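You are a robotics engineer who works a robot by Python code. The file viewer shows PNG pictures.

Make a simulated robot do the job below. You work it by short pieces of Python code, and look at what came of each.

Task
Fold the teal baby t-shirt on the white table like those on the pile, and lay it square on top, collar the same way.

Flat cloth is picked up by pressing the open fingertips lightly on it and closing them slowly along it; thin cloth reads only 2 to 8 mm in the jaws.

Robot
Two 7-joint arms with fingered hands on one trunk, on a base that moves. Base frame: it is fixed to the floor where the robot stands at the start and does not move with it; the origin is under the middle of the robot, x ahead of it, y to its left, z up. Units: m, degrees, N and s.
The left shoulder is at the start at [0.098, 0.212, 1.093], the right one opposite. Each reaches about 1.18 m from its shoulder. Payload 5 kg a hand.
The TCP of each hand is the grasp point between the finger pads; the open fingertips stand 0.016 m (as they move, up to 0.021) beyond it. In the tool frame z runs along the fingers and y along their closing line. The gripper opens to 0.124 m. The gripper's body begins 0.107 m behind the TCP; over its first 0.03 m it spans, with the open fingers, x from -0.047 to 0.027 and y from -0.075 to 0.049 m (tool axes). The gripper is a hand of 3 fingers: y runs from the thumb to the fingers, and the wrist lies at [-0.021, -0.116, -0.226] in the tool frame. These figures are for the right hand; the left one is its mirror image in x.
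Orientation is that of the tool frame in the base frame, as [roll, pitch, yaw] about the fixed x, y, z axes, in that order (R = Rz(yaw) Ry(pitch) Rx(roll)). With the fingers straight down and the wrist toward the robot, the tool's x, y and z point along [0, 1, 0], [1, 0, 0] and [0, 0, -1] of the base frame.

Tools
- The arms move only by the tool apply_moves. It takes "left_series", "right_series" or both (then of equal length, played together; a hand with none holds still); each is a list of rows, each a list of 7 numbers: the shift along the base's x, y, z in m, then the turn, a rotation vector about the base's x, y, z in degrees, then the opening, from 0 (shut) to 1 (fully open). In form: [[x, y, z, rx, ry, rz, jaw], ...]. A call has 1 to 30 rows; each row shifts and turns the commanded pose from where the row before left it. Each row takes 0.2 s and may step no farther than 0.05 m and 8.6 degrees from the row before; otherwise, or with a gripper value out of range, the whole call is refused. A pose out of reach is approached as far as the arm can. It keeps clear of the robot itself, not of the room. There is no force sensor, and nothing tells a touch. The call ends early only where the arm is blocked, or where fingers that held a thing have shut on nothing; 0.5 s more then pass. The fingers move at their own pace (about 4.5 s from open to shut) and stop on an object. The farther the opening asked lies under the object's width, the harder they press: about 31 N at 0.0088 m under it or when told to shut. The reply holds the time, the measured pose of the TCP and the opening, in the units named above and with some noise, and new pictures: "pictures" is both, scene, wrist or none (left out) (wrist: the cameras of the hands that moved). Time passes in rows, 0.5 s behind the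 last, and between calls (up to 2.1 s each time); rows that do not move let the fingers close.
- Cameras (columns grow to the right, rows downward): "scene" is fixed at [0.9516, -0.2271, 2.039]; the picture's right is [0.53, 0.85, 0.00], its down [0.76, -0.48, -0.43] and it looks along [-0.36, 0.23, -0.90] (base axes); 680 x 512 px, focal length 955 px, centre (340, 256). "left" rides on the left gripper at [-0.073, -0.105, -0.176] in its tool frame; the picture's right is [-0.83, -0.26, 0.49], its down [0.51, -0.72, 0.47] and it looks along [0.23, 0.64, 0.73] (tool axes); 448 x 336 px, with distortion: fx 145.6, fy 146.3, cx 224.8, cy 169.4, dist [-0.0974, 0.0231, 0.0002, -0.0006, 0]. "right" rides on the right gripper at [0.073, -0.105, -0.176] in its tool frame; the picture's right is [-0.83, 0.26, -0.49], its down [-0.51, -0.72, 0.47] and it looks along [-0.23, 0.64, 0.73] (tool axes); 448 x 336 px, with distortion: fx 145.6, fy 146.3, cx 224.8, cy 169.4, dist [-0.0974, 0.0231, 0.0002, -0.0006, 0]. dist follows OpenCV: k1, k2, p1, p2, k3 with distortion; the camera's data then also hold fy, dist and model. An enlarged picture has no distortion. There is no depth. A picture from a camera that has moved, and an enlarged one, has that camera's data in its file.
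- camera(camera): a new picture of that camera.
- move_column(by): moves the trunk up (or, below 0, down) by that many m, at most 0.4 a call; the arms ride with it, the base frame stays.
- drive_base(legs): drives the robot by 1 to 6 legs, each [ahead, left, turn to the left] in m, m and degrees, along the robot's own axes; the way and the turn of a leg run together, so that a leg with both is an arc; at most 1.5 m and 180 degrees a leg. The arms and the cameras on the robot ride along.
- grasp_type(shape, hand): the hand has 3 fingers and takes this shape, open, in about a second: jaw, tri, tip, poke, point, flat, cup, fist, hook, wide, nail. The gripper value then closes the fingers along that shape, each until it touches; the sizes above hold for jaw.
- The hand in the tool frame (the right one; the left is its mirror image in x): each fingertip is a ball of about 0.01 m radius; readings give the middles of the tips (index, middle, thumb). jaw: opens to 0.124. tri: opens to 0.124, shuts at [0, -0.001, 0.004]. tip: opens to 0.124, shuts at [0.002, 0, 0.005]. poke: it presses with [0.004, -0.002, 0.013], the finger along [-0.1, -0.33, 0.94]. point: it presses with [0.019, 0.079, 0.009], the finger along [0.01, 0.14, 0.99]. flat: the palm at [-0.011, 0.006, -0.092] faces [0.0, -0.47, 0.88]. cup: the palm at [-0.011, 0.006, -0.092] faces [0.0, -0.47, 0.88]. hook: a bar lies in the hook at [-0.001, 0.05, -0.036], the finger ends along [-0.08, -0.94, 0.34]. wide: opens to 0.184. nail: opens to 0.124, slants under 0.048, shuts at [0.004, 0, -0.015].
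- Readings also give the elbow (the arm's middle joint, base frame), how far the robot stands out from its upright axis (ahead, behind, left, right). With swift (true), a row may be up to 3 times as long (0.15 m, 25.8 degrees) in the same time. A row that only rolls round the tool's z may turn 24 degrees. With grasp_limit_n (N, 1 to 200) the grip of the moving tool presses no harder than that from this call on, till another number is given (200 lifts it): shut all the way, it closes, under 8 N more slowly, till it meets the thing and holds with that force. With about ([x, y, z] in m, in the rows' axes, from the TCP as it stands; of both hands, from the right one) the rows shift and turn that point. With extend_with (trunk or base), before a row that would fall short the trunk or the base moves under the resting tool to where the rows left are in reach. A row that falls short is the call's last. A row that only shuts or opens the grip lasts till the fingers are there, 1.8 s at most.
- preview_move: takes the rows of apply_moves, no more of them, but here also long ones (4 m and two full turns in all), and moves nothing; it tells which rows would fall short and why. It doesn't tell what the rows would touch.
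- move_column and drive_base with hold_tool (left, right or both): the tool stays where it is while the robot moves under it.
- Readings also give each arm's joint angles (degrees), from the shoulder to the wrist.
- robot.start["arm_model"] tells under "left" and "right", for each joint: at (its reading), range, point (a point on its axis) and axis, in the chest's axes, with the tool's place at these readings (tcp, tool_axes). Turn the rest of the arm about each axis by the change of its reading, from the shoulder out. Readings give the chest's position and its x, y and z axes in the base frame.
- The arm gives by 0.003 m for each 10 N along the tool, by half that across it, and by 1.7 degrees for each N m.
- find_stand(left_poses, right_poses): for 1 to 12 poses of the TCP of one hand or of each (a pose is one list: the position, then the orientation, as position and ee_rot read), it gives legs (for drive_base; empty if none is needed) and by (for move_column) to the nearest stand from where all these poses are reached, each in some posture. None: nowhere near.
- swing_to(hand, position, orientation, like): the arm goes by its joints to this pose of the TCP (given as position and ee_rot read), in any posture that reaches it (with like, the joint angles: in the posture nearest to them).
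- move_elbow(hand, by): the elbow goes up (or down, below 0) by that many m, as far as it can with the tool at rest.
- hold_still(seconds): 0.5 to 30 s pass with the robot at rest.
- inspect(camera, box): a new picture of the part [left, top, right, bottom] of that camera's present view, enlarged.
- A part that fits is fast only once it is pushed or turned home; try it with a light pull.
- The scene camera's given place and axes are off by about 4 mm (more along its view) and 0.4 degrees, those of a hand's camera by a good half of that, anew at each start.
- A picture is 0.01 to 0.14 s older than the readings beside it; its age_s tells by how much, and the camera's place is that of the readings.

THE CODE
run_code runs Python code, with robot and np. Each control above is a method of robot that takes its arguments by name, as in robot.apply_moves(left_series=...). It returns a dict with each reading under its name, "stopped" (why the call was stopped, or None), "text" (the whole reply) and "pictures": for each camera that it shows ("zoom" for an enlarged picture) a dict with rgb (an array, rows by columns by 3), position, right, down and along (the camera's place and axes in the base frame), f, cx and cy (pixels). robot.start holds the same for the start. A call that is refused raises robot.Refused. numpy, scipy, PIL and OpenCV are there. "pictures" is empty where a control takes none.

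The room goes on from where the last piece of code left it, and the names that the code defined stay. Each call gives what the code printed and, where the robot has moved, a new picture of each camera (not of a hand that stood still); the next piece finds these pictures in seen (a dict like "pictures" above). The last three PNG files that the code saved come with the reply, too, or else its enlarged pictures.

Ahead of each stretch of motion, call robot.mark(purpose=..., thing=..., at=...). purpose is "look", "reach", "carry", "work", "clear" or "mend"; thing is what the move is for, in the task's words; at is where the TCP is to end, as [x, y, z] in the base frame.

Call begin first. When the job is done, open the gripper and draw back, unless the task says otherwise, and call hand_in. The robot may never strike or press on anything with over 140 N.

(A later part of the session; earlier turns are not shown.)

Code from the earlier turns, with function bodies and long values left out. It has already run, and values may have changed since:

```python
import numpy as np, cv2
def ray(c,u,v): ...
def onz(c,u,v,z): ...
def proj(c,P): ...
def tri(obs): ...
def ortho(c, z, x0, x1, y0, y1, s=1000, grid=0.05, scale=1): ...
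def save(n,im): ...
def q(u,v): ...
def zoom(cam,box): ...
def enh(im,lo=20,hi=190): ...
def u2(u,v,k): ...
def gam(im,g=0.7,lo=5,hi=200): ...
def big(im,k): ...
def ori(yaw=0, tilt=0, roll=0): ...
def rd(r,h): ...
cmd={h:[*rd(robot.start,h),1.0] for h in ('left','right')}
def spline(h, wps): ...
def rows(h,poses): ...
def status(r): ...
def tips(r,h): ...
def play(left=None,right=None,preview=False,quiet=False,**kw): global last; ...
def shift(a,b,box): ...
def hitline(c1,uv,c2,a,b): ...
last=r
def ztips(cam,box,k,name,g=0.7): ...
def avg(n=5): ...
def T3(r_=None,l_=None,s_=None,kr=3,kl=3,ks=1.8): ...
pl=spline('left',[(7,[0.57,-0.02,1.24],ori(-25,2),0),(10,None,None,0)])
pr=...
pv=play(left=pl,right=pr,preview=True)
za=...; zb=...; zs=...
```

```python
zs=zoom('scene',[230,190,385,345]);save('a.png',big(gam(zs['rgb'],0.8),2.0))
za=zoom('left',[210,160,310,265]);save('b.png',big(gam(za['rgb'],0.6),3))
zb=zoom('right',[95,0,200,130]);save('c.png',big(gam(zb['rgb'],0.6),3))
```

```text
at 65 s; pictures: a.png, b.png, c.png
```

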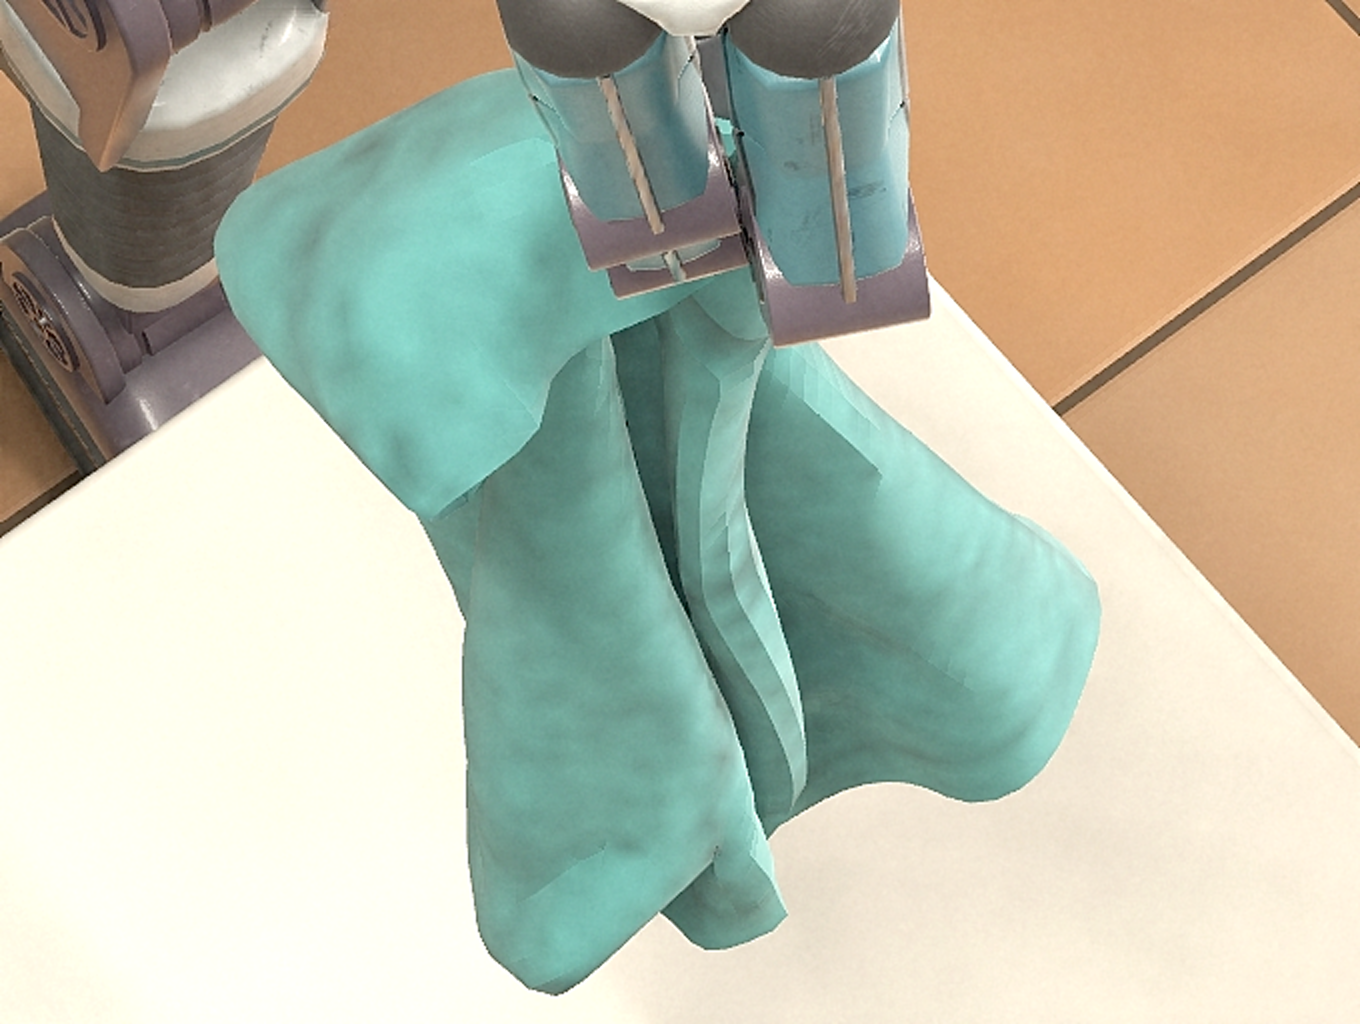

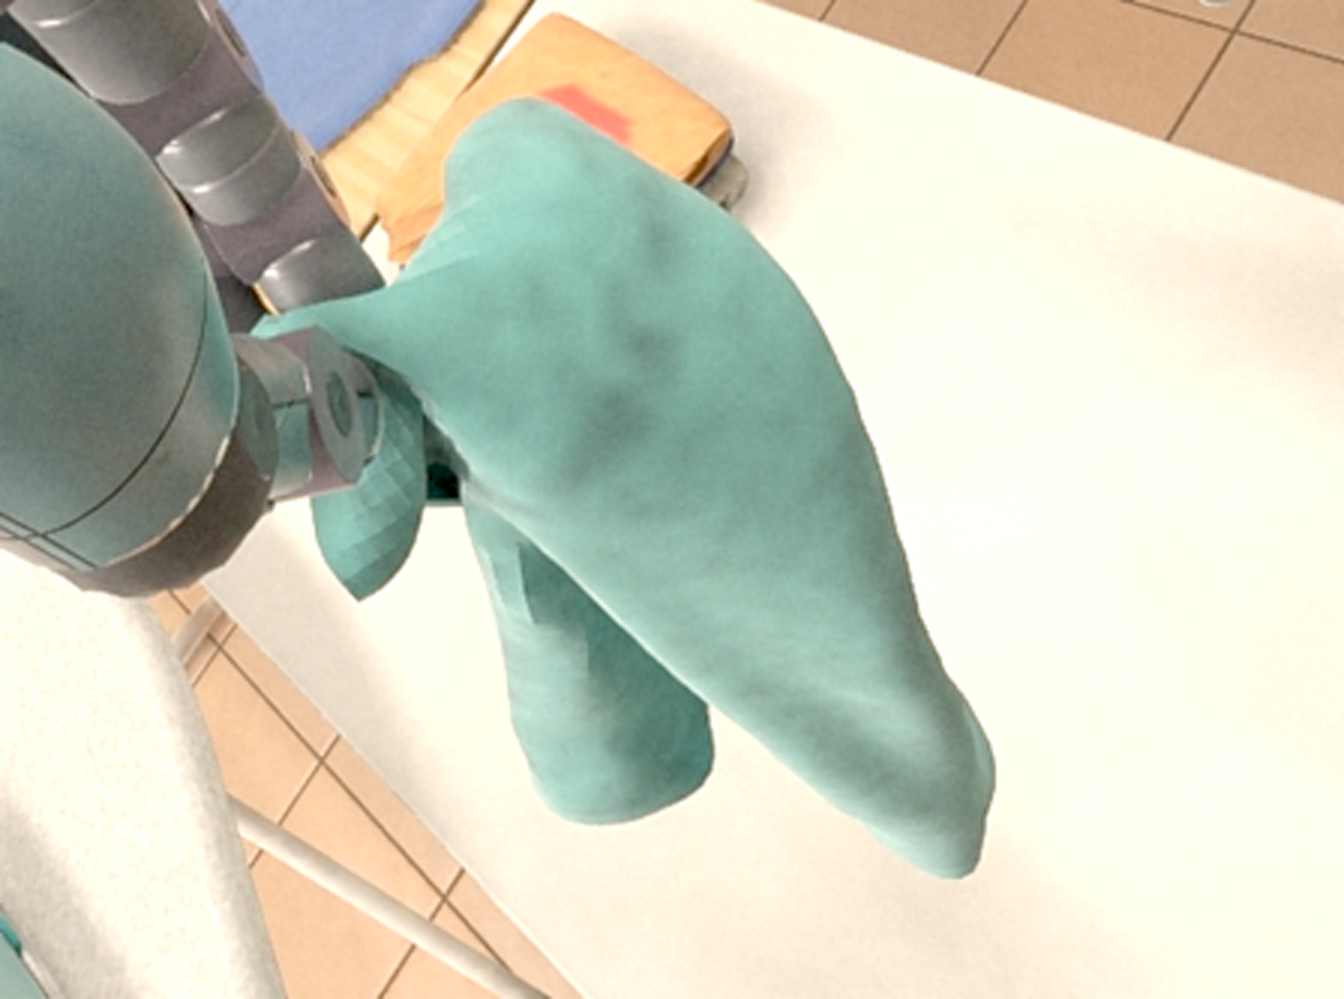

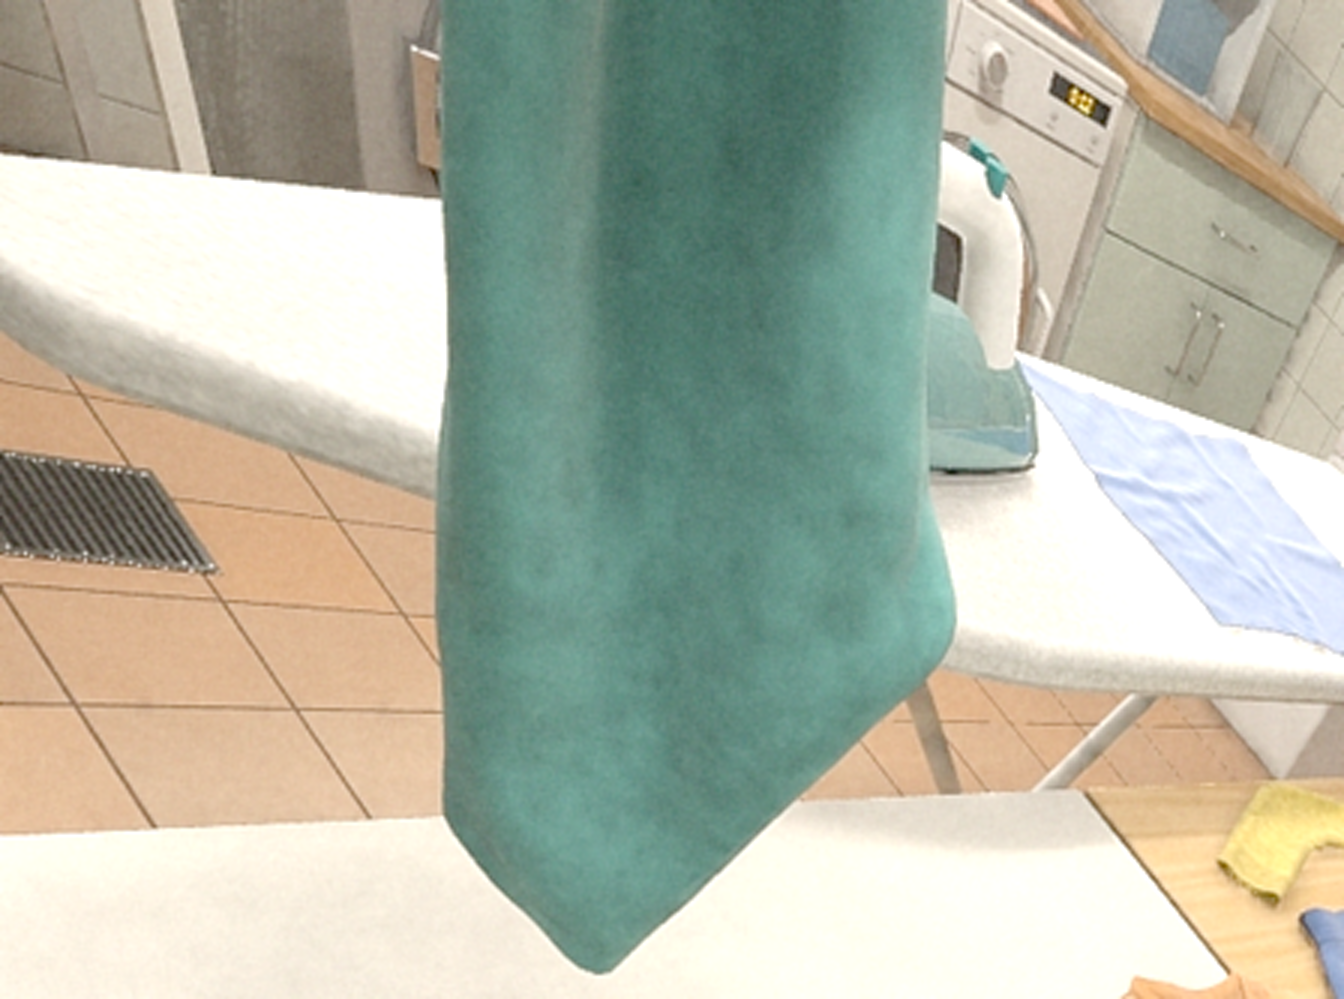

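```python
import itertools
Rp={'tip':(600,970),'rc':(955,630),'lc':(445,820)}
Sp={'s1':(550,993),'s2':(715,948),'s2b':(787,915),'s3':(985,800),'s4':(1100,600),'s5':(218,250),'N':(430,515),'s6':(718,850)}
Lp={'l1':(960,878),'l2':(595,822),'l3':(712,760),'lN':(520,100),'l4':(995,770)}
for a in Rp:
    for b in Sp:
        p,e=T3(Rp[a],None,Sp[b],ks=2)
        if max(e)<0.006: print(a,b,p,e)
    for b in Lp:
        p,e=T3(Rp[a],Lp[b],None)
        if max(e)<0.006: print(a,b,p,e)
for a in Lp:
    for b in Sp:
        p,e=T3(None,Lp[a],Sp[b],ks=2)
        if max(e)<0.005: print(a,b,p,e)
```

```text
tip s2 [ 0.5465 -0.0138  0.8471] [0.0003, 0.0003]
tip s2b [0.5481 0.0009 0.8358] [0.0044, 0.0044]
rc s1 [ 0.6018 -0.0751  1.0331] [0.0002, 0.0002]
lc l1 [ 0.5051 -0.0073  0.909 ] [0.0003, 0.0003]
l1 s2 [ 0.5228 -0.      0.7758] [0.0013, 0.0013]
l1 s6 [5.181e-01 8.000e-04 8.178e-01] [0.0023, 0.0023]
l2 s4 [0.5737 0.0531 0.9859] [0.0029, 0.0029]
lN s1 [ 0.6427 -0.0917  1.1496] [0.0011, 0.0011]
lN N [ 0.5928 -0.0788  1.2137] [0.0006, 0.0006]
l4 s1 [ 0.5282 -0.0413  0.8197] [0.0018, 0.0018]
l4 N [ 0.5007 -0.0406  1.0017] [0.0009, 0.0009]
at 65 s; pictures: none, as the robot has not moved
```

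```python
P0=np.array([0.70,0.07,0]);d=np.array([-0.66,-0.75,0])
def lay(s,z): return P0+d*s+[0,0,z]
robot.mark(purpose='work',thing='teal baby t-shirt: lay out on the table',at=lay(0.39,0.82).tolist())
RL=ori(-25,2)
pl=spline('left',[(9,[0.69,0.062,1.215],RL,0),(4,lay(0.0,1.165),RL,0),(5,lay(0.085,1.085),RL,0),(6,lay(0.21,0.97),RL,0),(5,lay(0.315,0.88),RL,0),(5,lay(0.385,0.825),RL,0)])
pr=spline('right',[(10,None,None,.35),(16,[0.69,-0.37,0.98],ori(45,2),0.35)])
pv=play(left=pl,right=pr,preview=True)
```

```text
left rows 34 max step 0.030 0.0
right rows 34 max step 0.013 0.9
every row is in reach
left fingertips at the last pose, as now bent (base frame): [[0.455, -0.227, 0.82], [0.461, -0.209, 0.821], [0.441, -0.213, 0.822]]
right fingertips at the last pose, as now bent (base frame): [[0.705, -0.341, 0.976], [0.723, -0.359, 0.976], [0.667, -0.392, 0.975]]
at 65 s; pictures: scene
```

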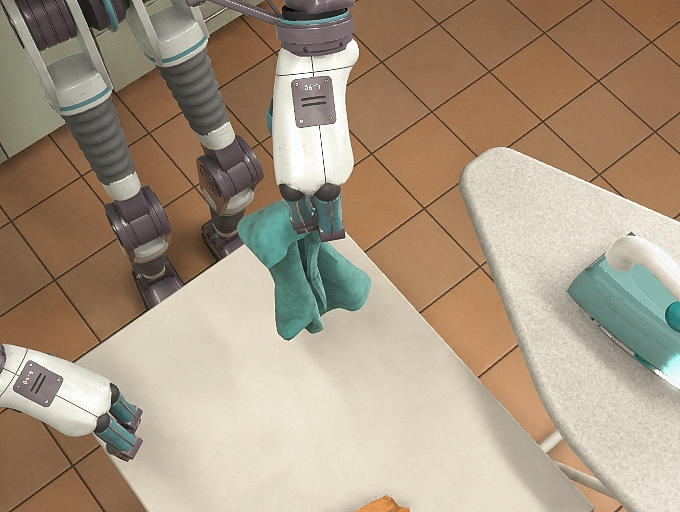

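```python
pl=spline('left',[(8,[0.69,0.062,1.215],RL,0),(3,lay(0.0,1.165),RL,0),(4,lay(0.085,1.085),RL,0),(6,lay(0.21,0.97),RL,0),(5,lay(0.315,0.88),RL,0),(4,lay(0.385,0.825),RL,0)])
pr=spline('right',[(8,None,None,.35),(16,[0.69,-0.37,0.98],ori(45,2),0.35)])
r=play(left=pl,right=pr)
zs=zoom('scene',[100,240,480,512]);save('a.png',big(gam(zs['rgb']),1.8))
save('b.png',ortho(zs,0.79,0.35,0.78,-0.33,0.16,2200,grid=0.02))
zb=zoom('right',[20,70,200,220]);save('c.png',big(gam(zb['rgb']),2.6))
```

```text
t 71.2 stopped None
left [ 0.4458 -0.219   0.825 ] err mm [-0.1 -0.3  0. ] deg 0.1 grip 0.0024 elbow [0.4889, 0.248, 1.181] q [88.6, 8.3, -114.6, 115.2, 21.9, -77.8, 99.8]
right [ 0.6889 -0.3699  0.9797] err mm [-1.1  0.1 -0.3] deg 0.1 grip 0.0418 elbow [0.205, -0.583, 1.084] q [42.8, 52.1, -17.5, 99.3, 75.0, -72.6, -26.0]
at 72 s; pictures: scene, right, left, a.png, b.png, c.png
```

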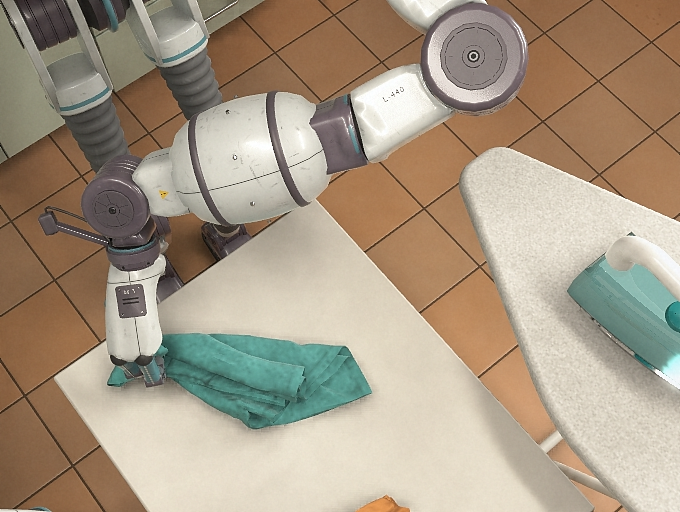

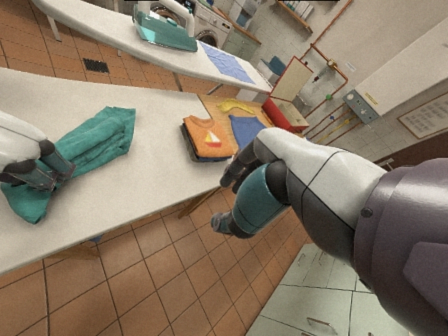

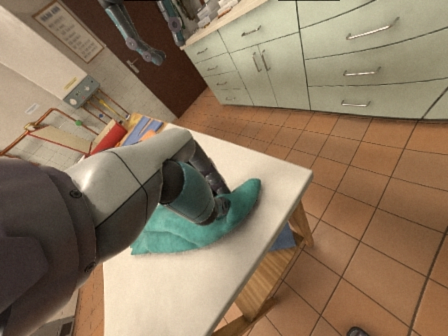

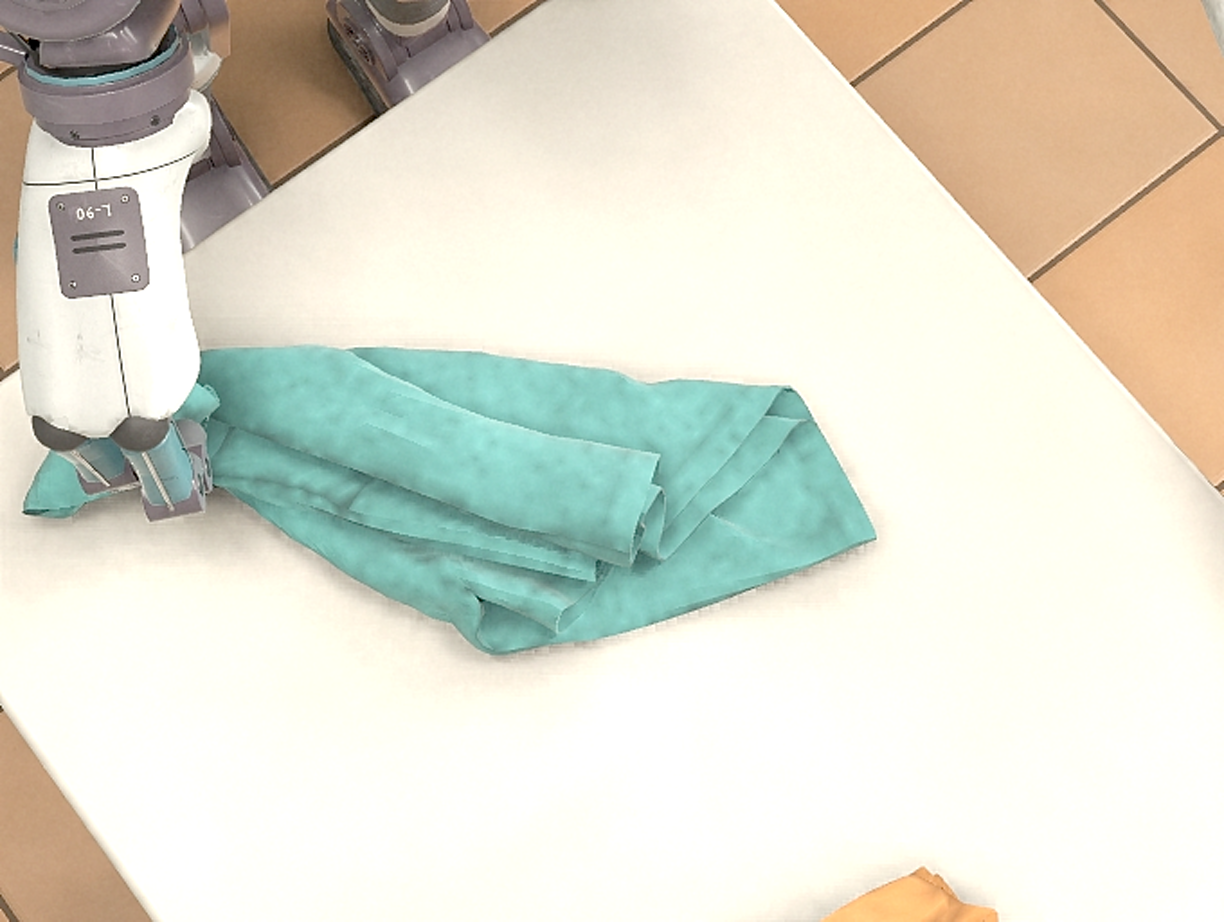

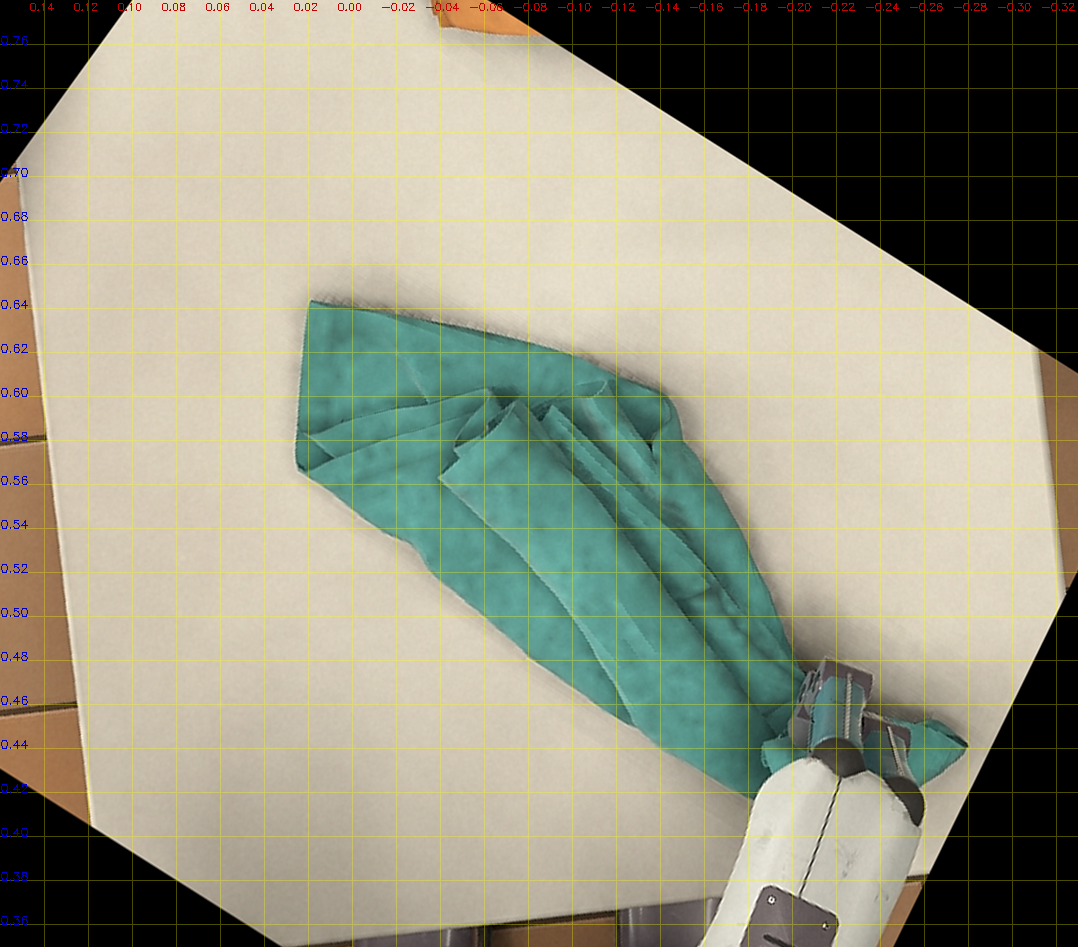

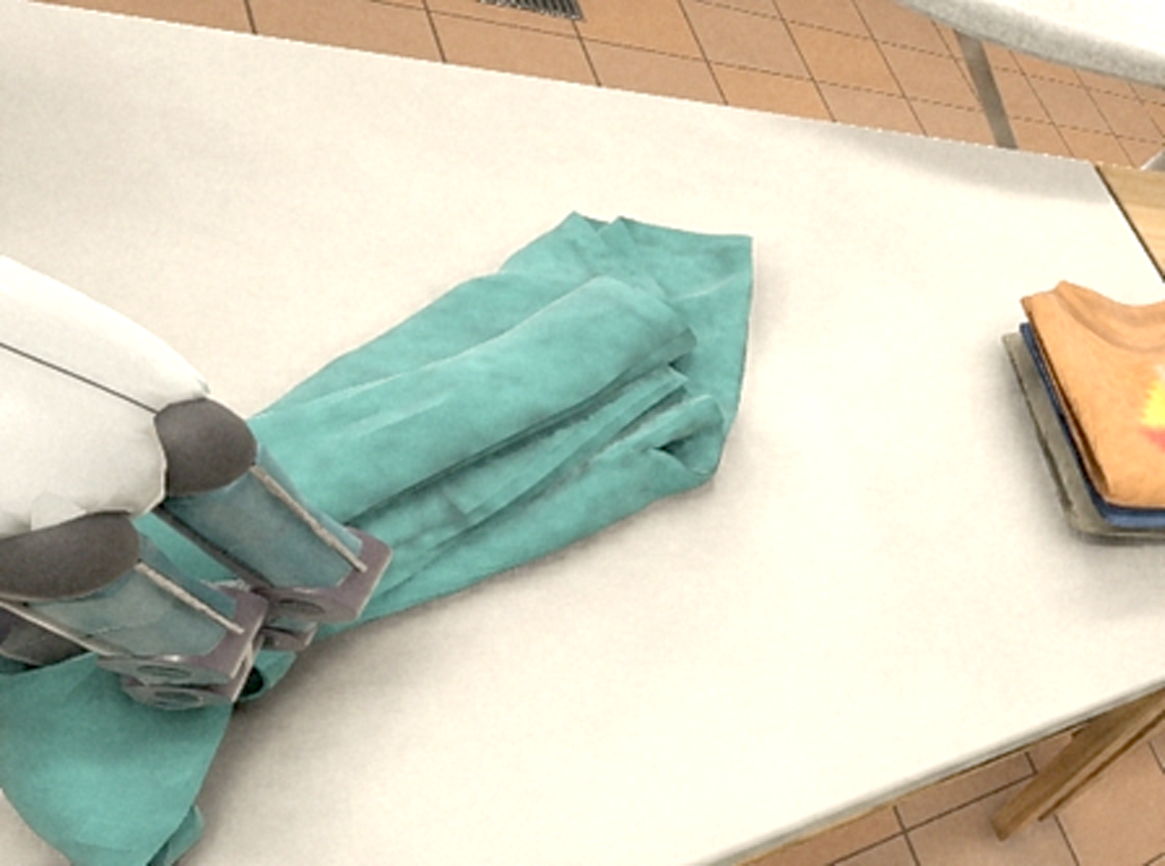

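```python
zs=zoom('scene',[235,335,380,435]);save('a.png',big(gam(zs['rgb']),2.0))
zs2=zoom('scene',[270,352,330,412]);save('b.png',big(gam(zs2['rgb']),1.8))
zb=zoom('right',[75,95,145,170]);save('c.png',big(gam(zb['rgb']),2.6))
```

```text
at 72 s; pictures: a.png, b.png, c.png
```

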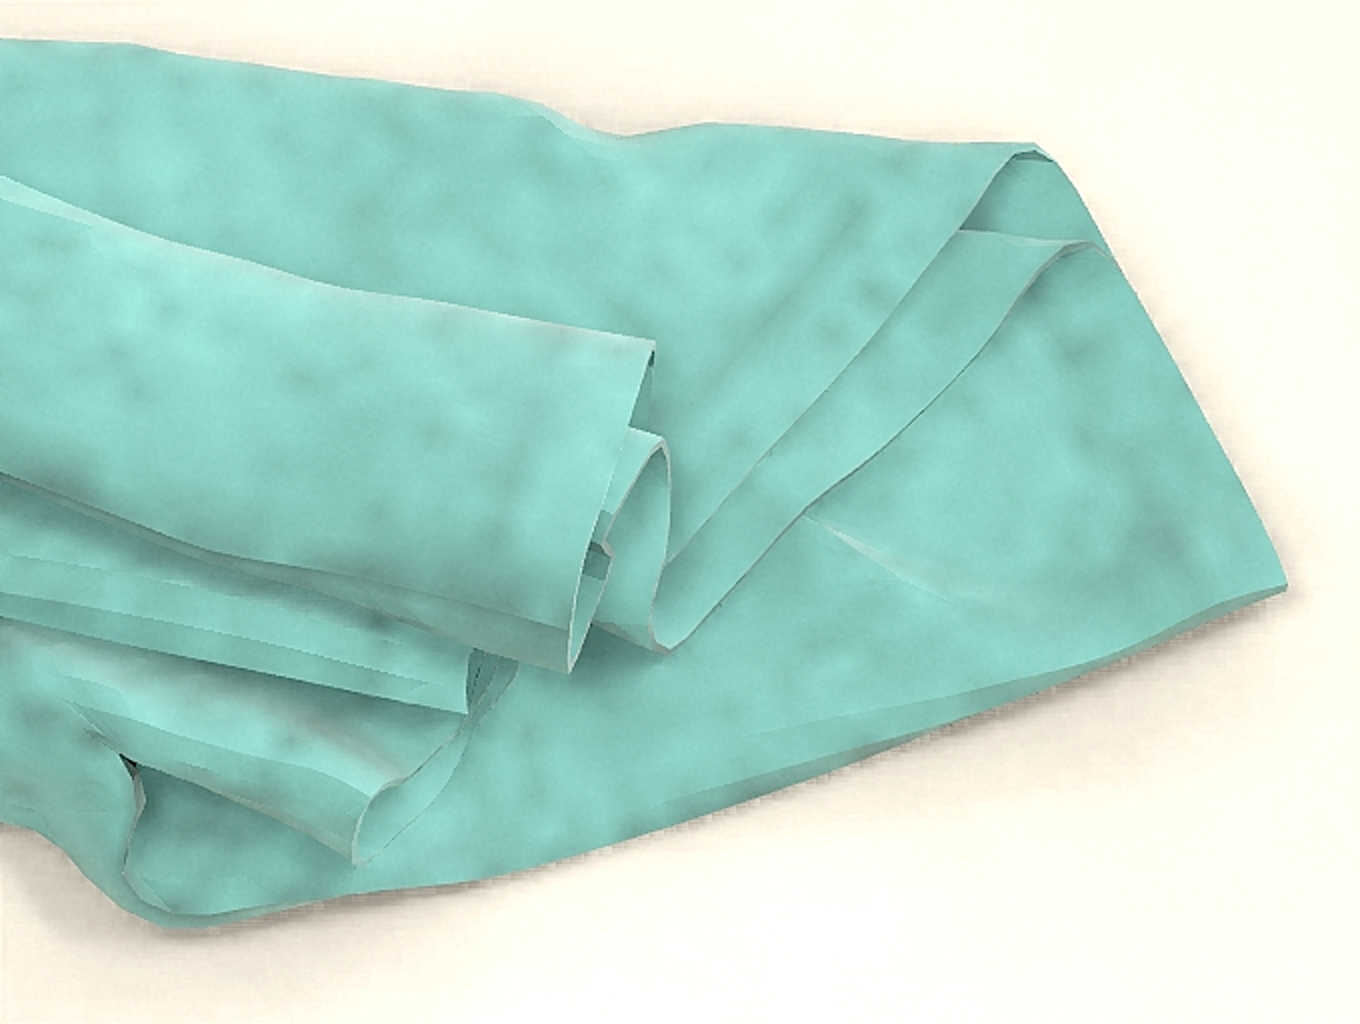

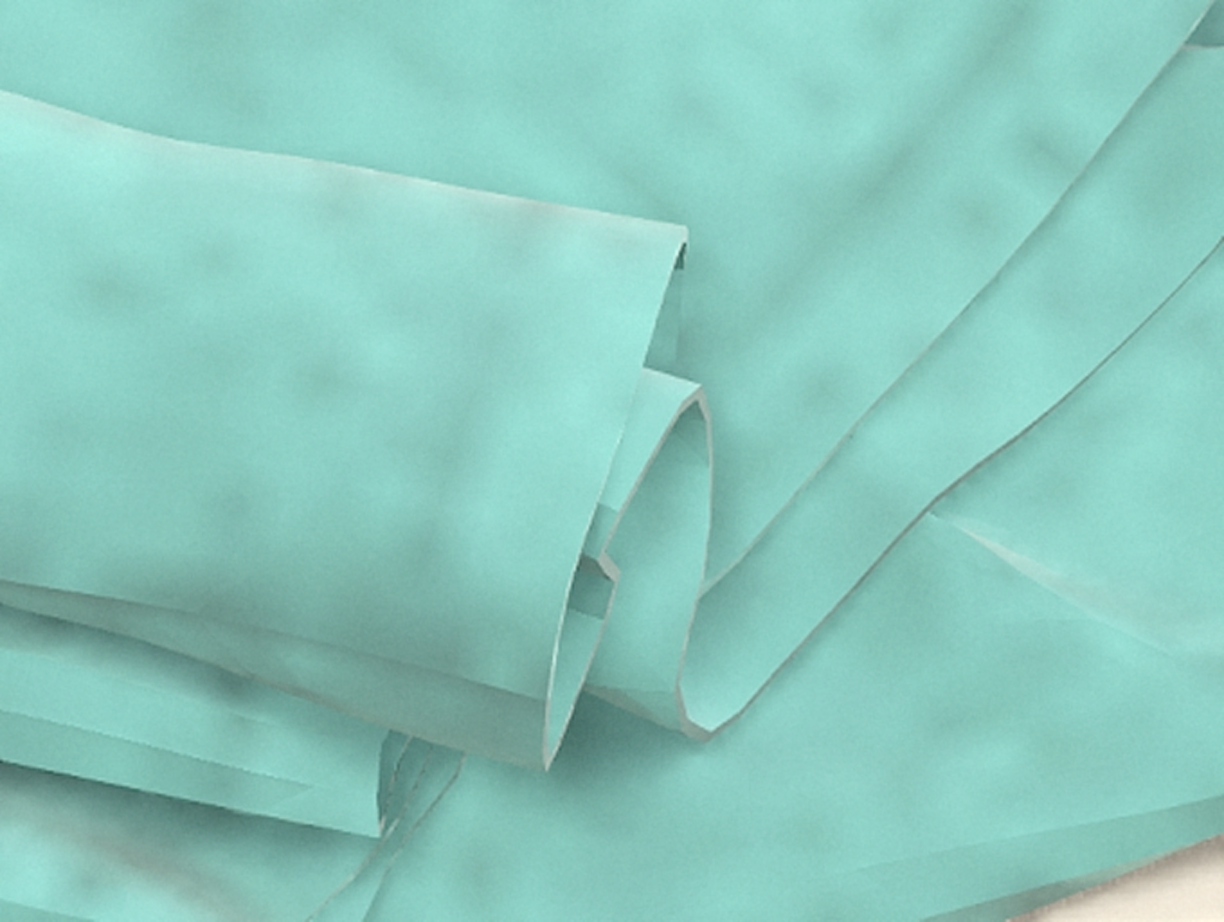

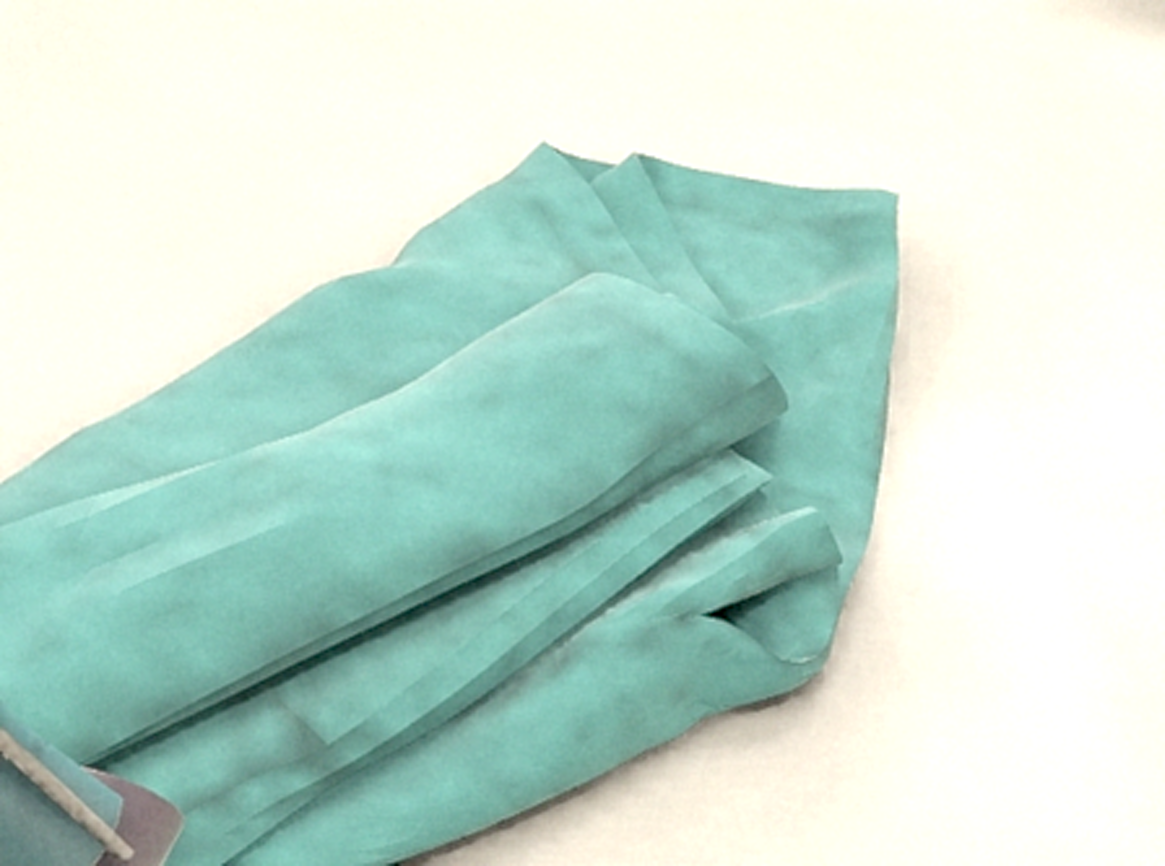

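```python
p=cmd['left'][0]
robot.mark(purpose='clear',thing='left sleeve of the teal baby t-shirt',at=[0.46,-0.19,0.90])
pl=spline('left',[(2,p+[-0.003,-0.004,-0.012],RL,0.0),(5,p+[-0.003,-0.004,-0.012],RL,0.27),(4,[0.455,-0.205,0.885],ori(-30,2),0.3)])
r=play(left=pl,quiet=True)
robot.mark(purpose='reach',thing='hem corners of the teal baby t-shirt',at=[0.58,0.02,0.92])
r=play(left=spline('left',[(10,[0.58,0.02,0.925],ori(-55,2),0.3)]))
zs=zoom('scene',[95,310,255,430]);save('a.png',big(gam(zs['rgb']),2.0))
za=zoom('left',[200,90,340,240]);save('b.png',big(gam(za['rgb']),2.6))
zb=zoom('right',[0,130,100,235]);save('c.png',big(gam(zb['rgb']),2.6))
```

```text
t 77.9 stopped None
left [0.5804 0.0208 0.9258] err mm [0.4 0.8 0.8] deg 0.1 grip 0.0372 elbow [0.4241, 0.4899, 1.3889] q [116.8, 38.9, -129.5, 118.8, 44.5, -25.8, 53.5]
right [ 0.6896 -0.3694  0.9802] err mm [-0.4  0.6  0.2] deg 0.1 grip 0.0418 elbow [0.2051, -0.583, 1.084] q [42.9, 52.1, -17.5, 99.3, 75.0, -72.6, -26.0]
at 78 s; pictures: scene, left, a.png, b.png, c.png
```

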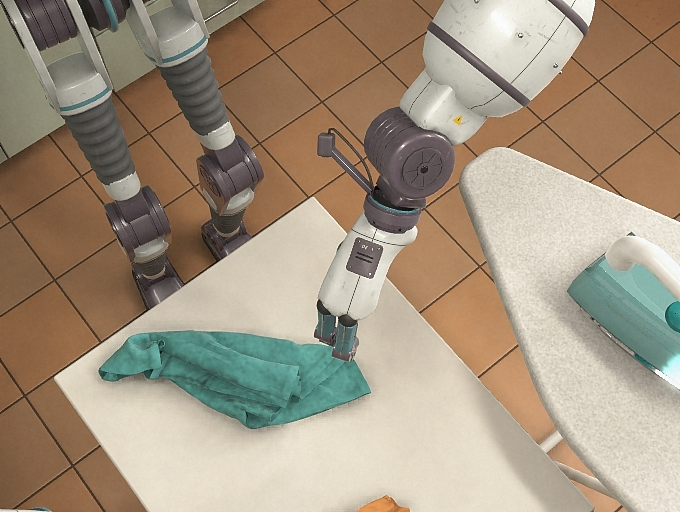

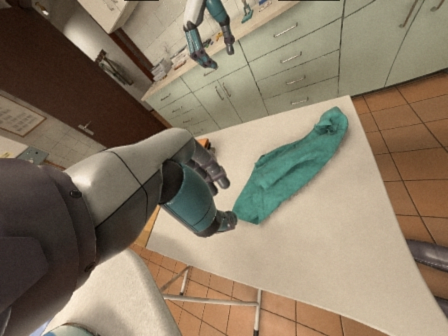

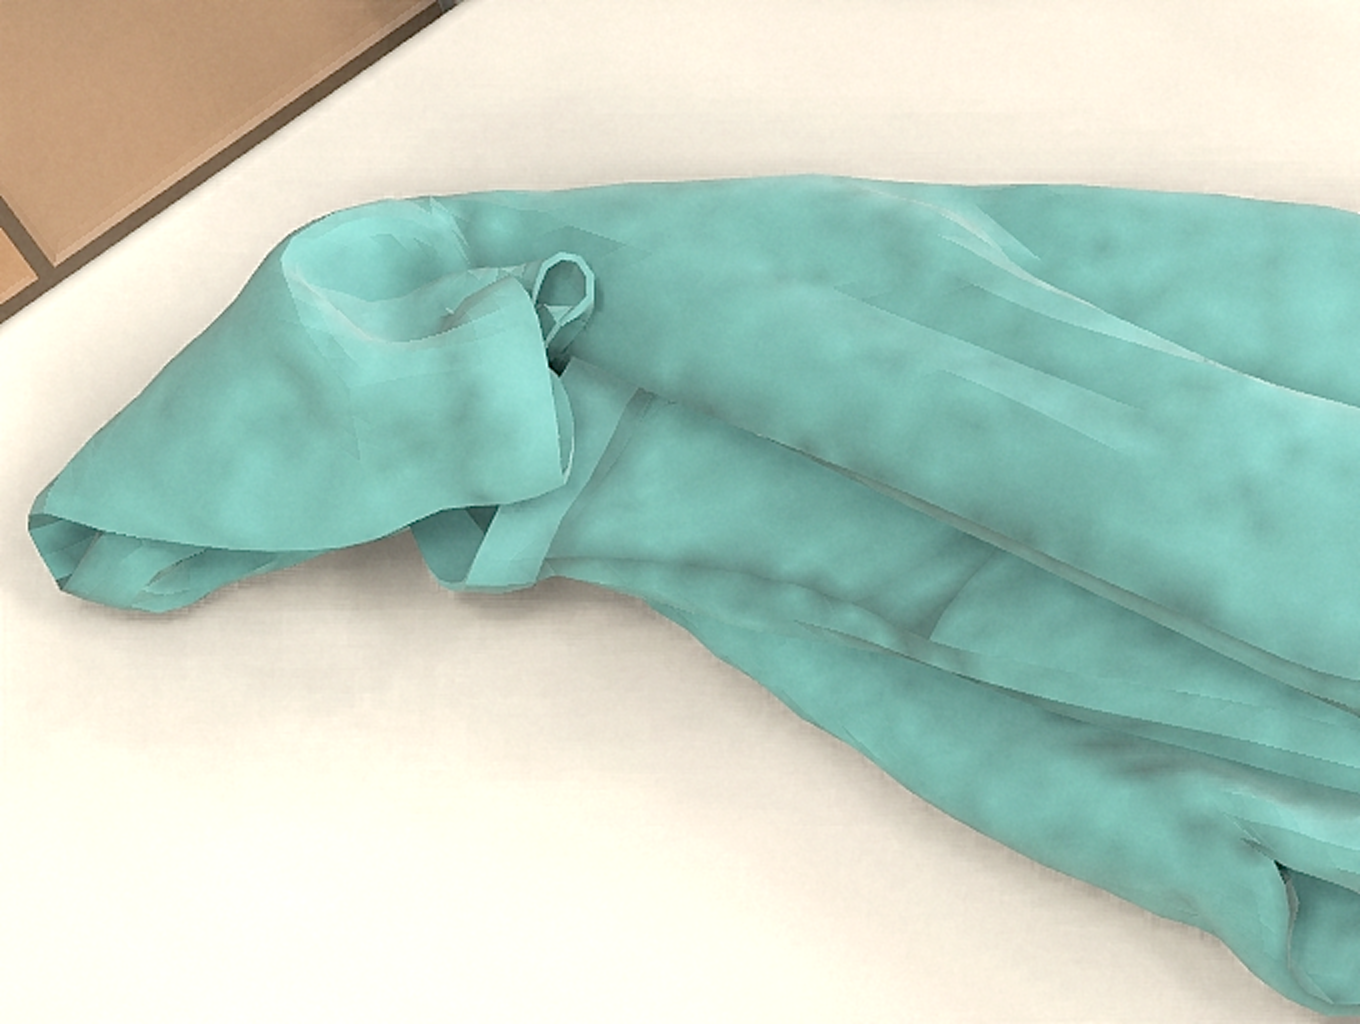

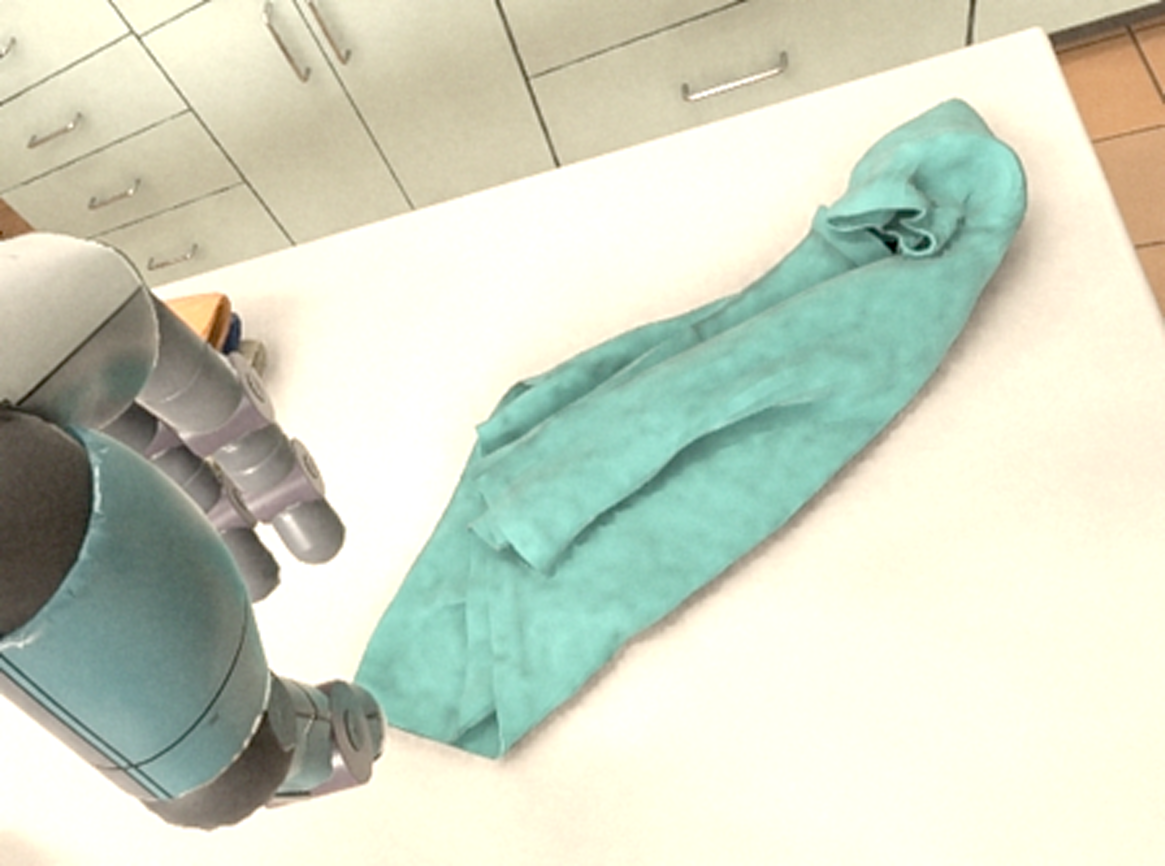

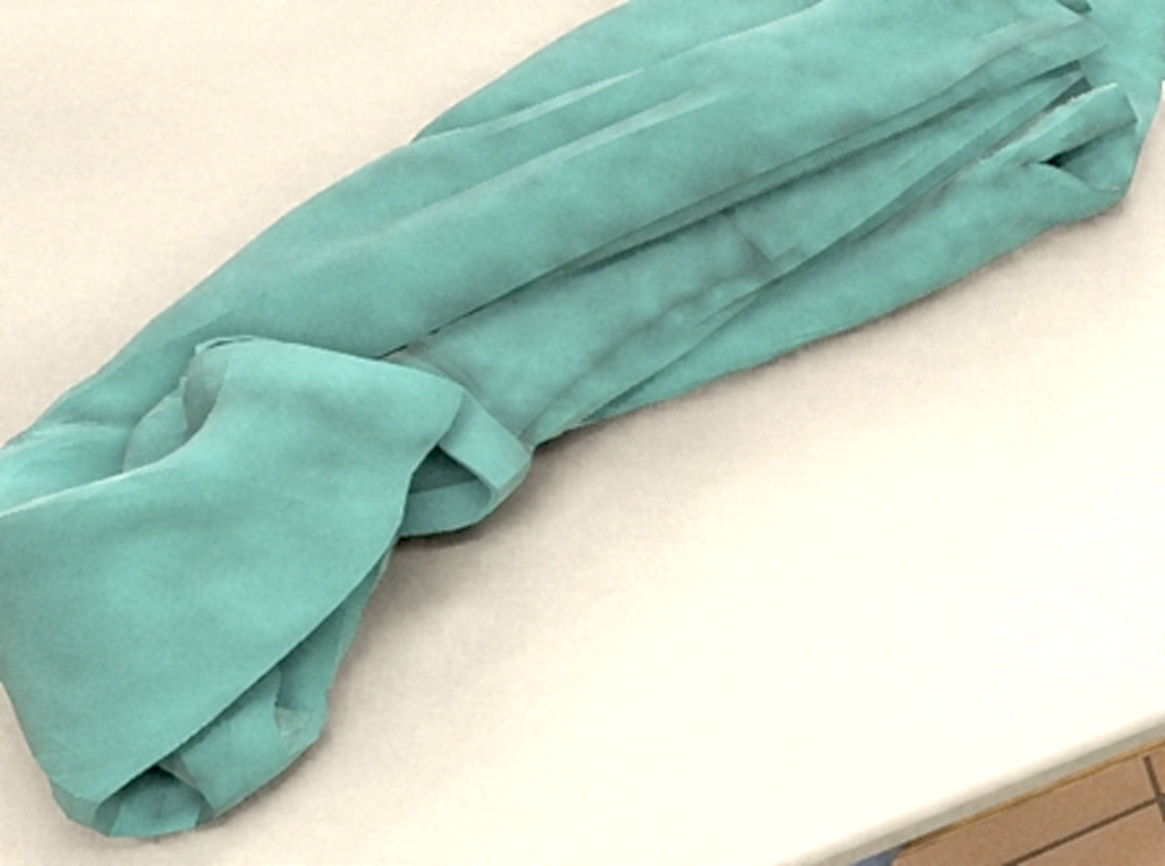

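```python
zs=zoom('scene',[270,352,330,412]);save('a.png',big(gam(zs['rgb']),1.8))
za=zoom('left',[238,150,288,200]);save('b.png',big(gam(za['rgb'],0.8,20,150),2.6))
zb=zoom('right',[95,115,140,160]);save('c.png',big(gam(zb['rgb'],0.8,20,170),2.6))
```

```text
at 78 s; pictures: a.png, b.png, c.png
```

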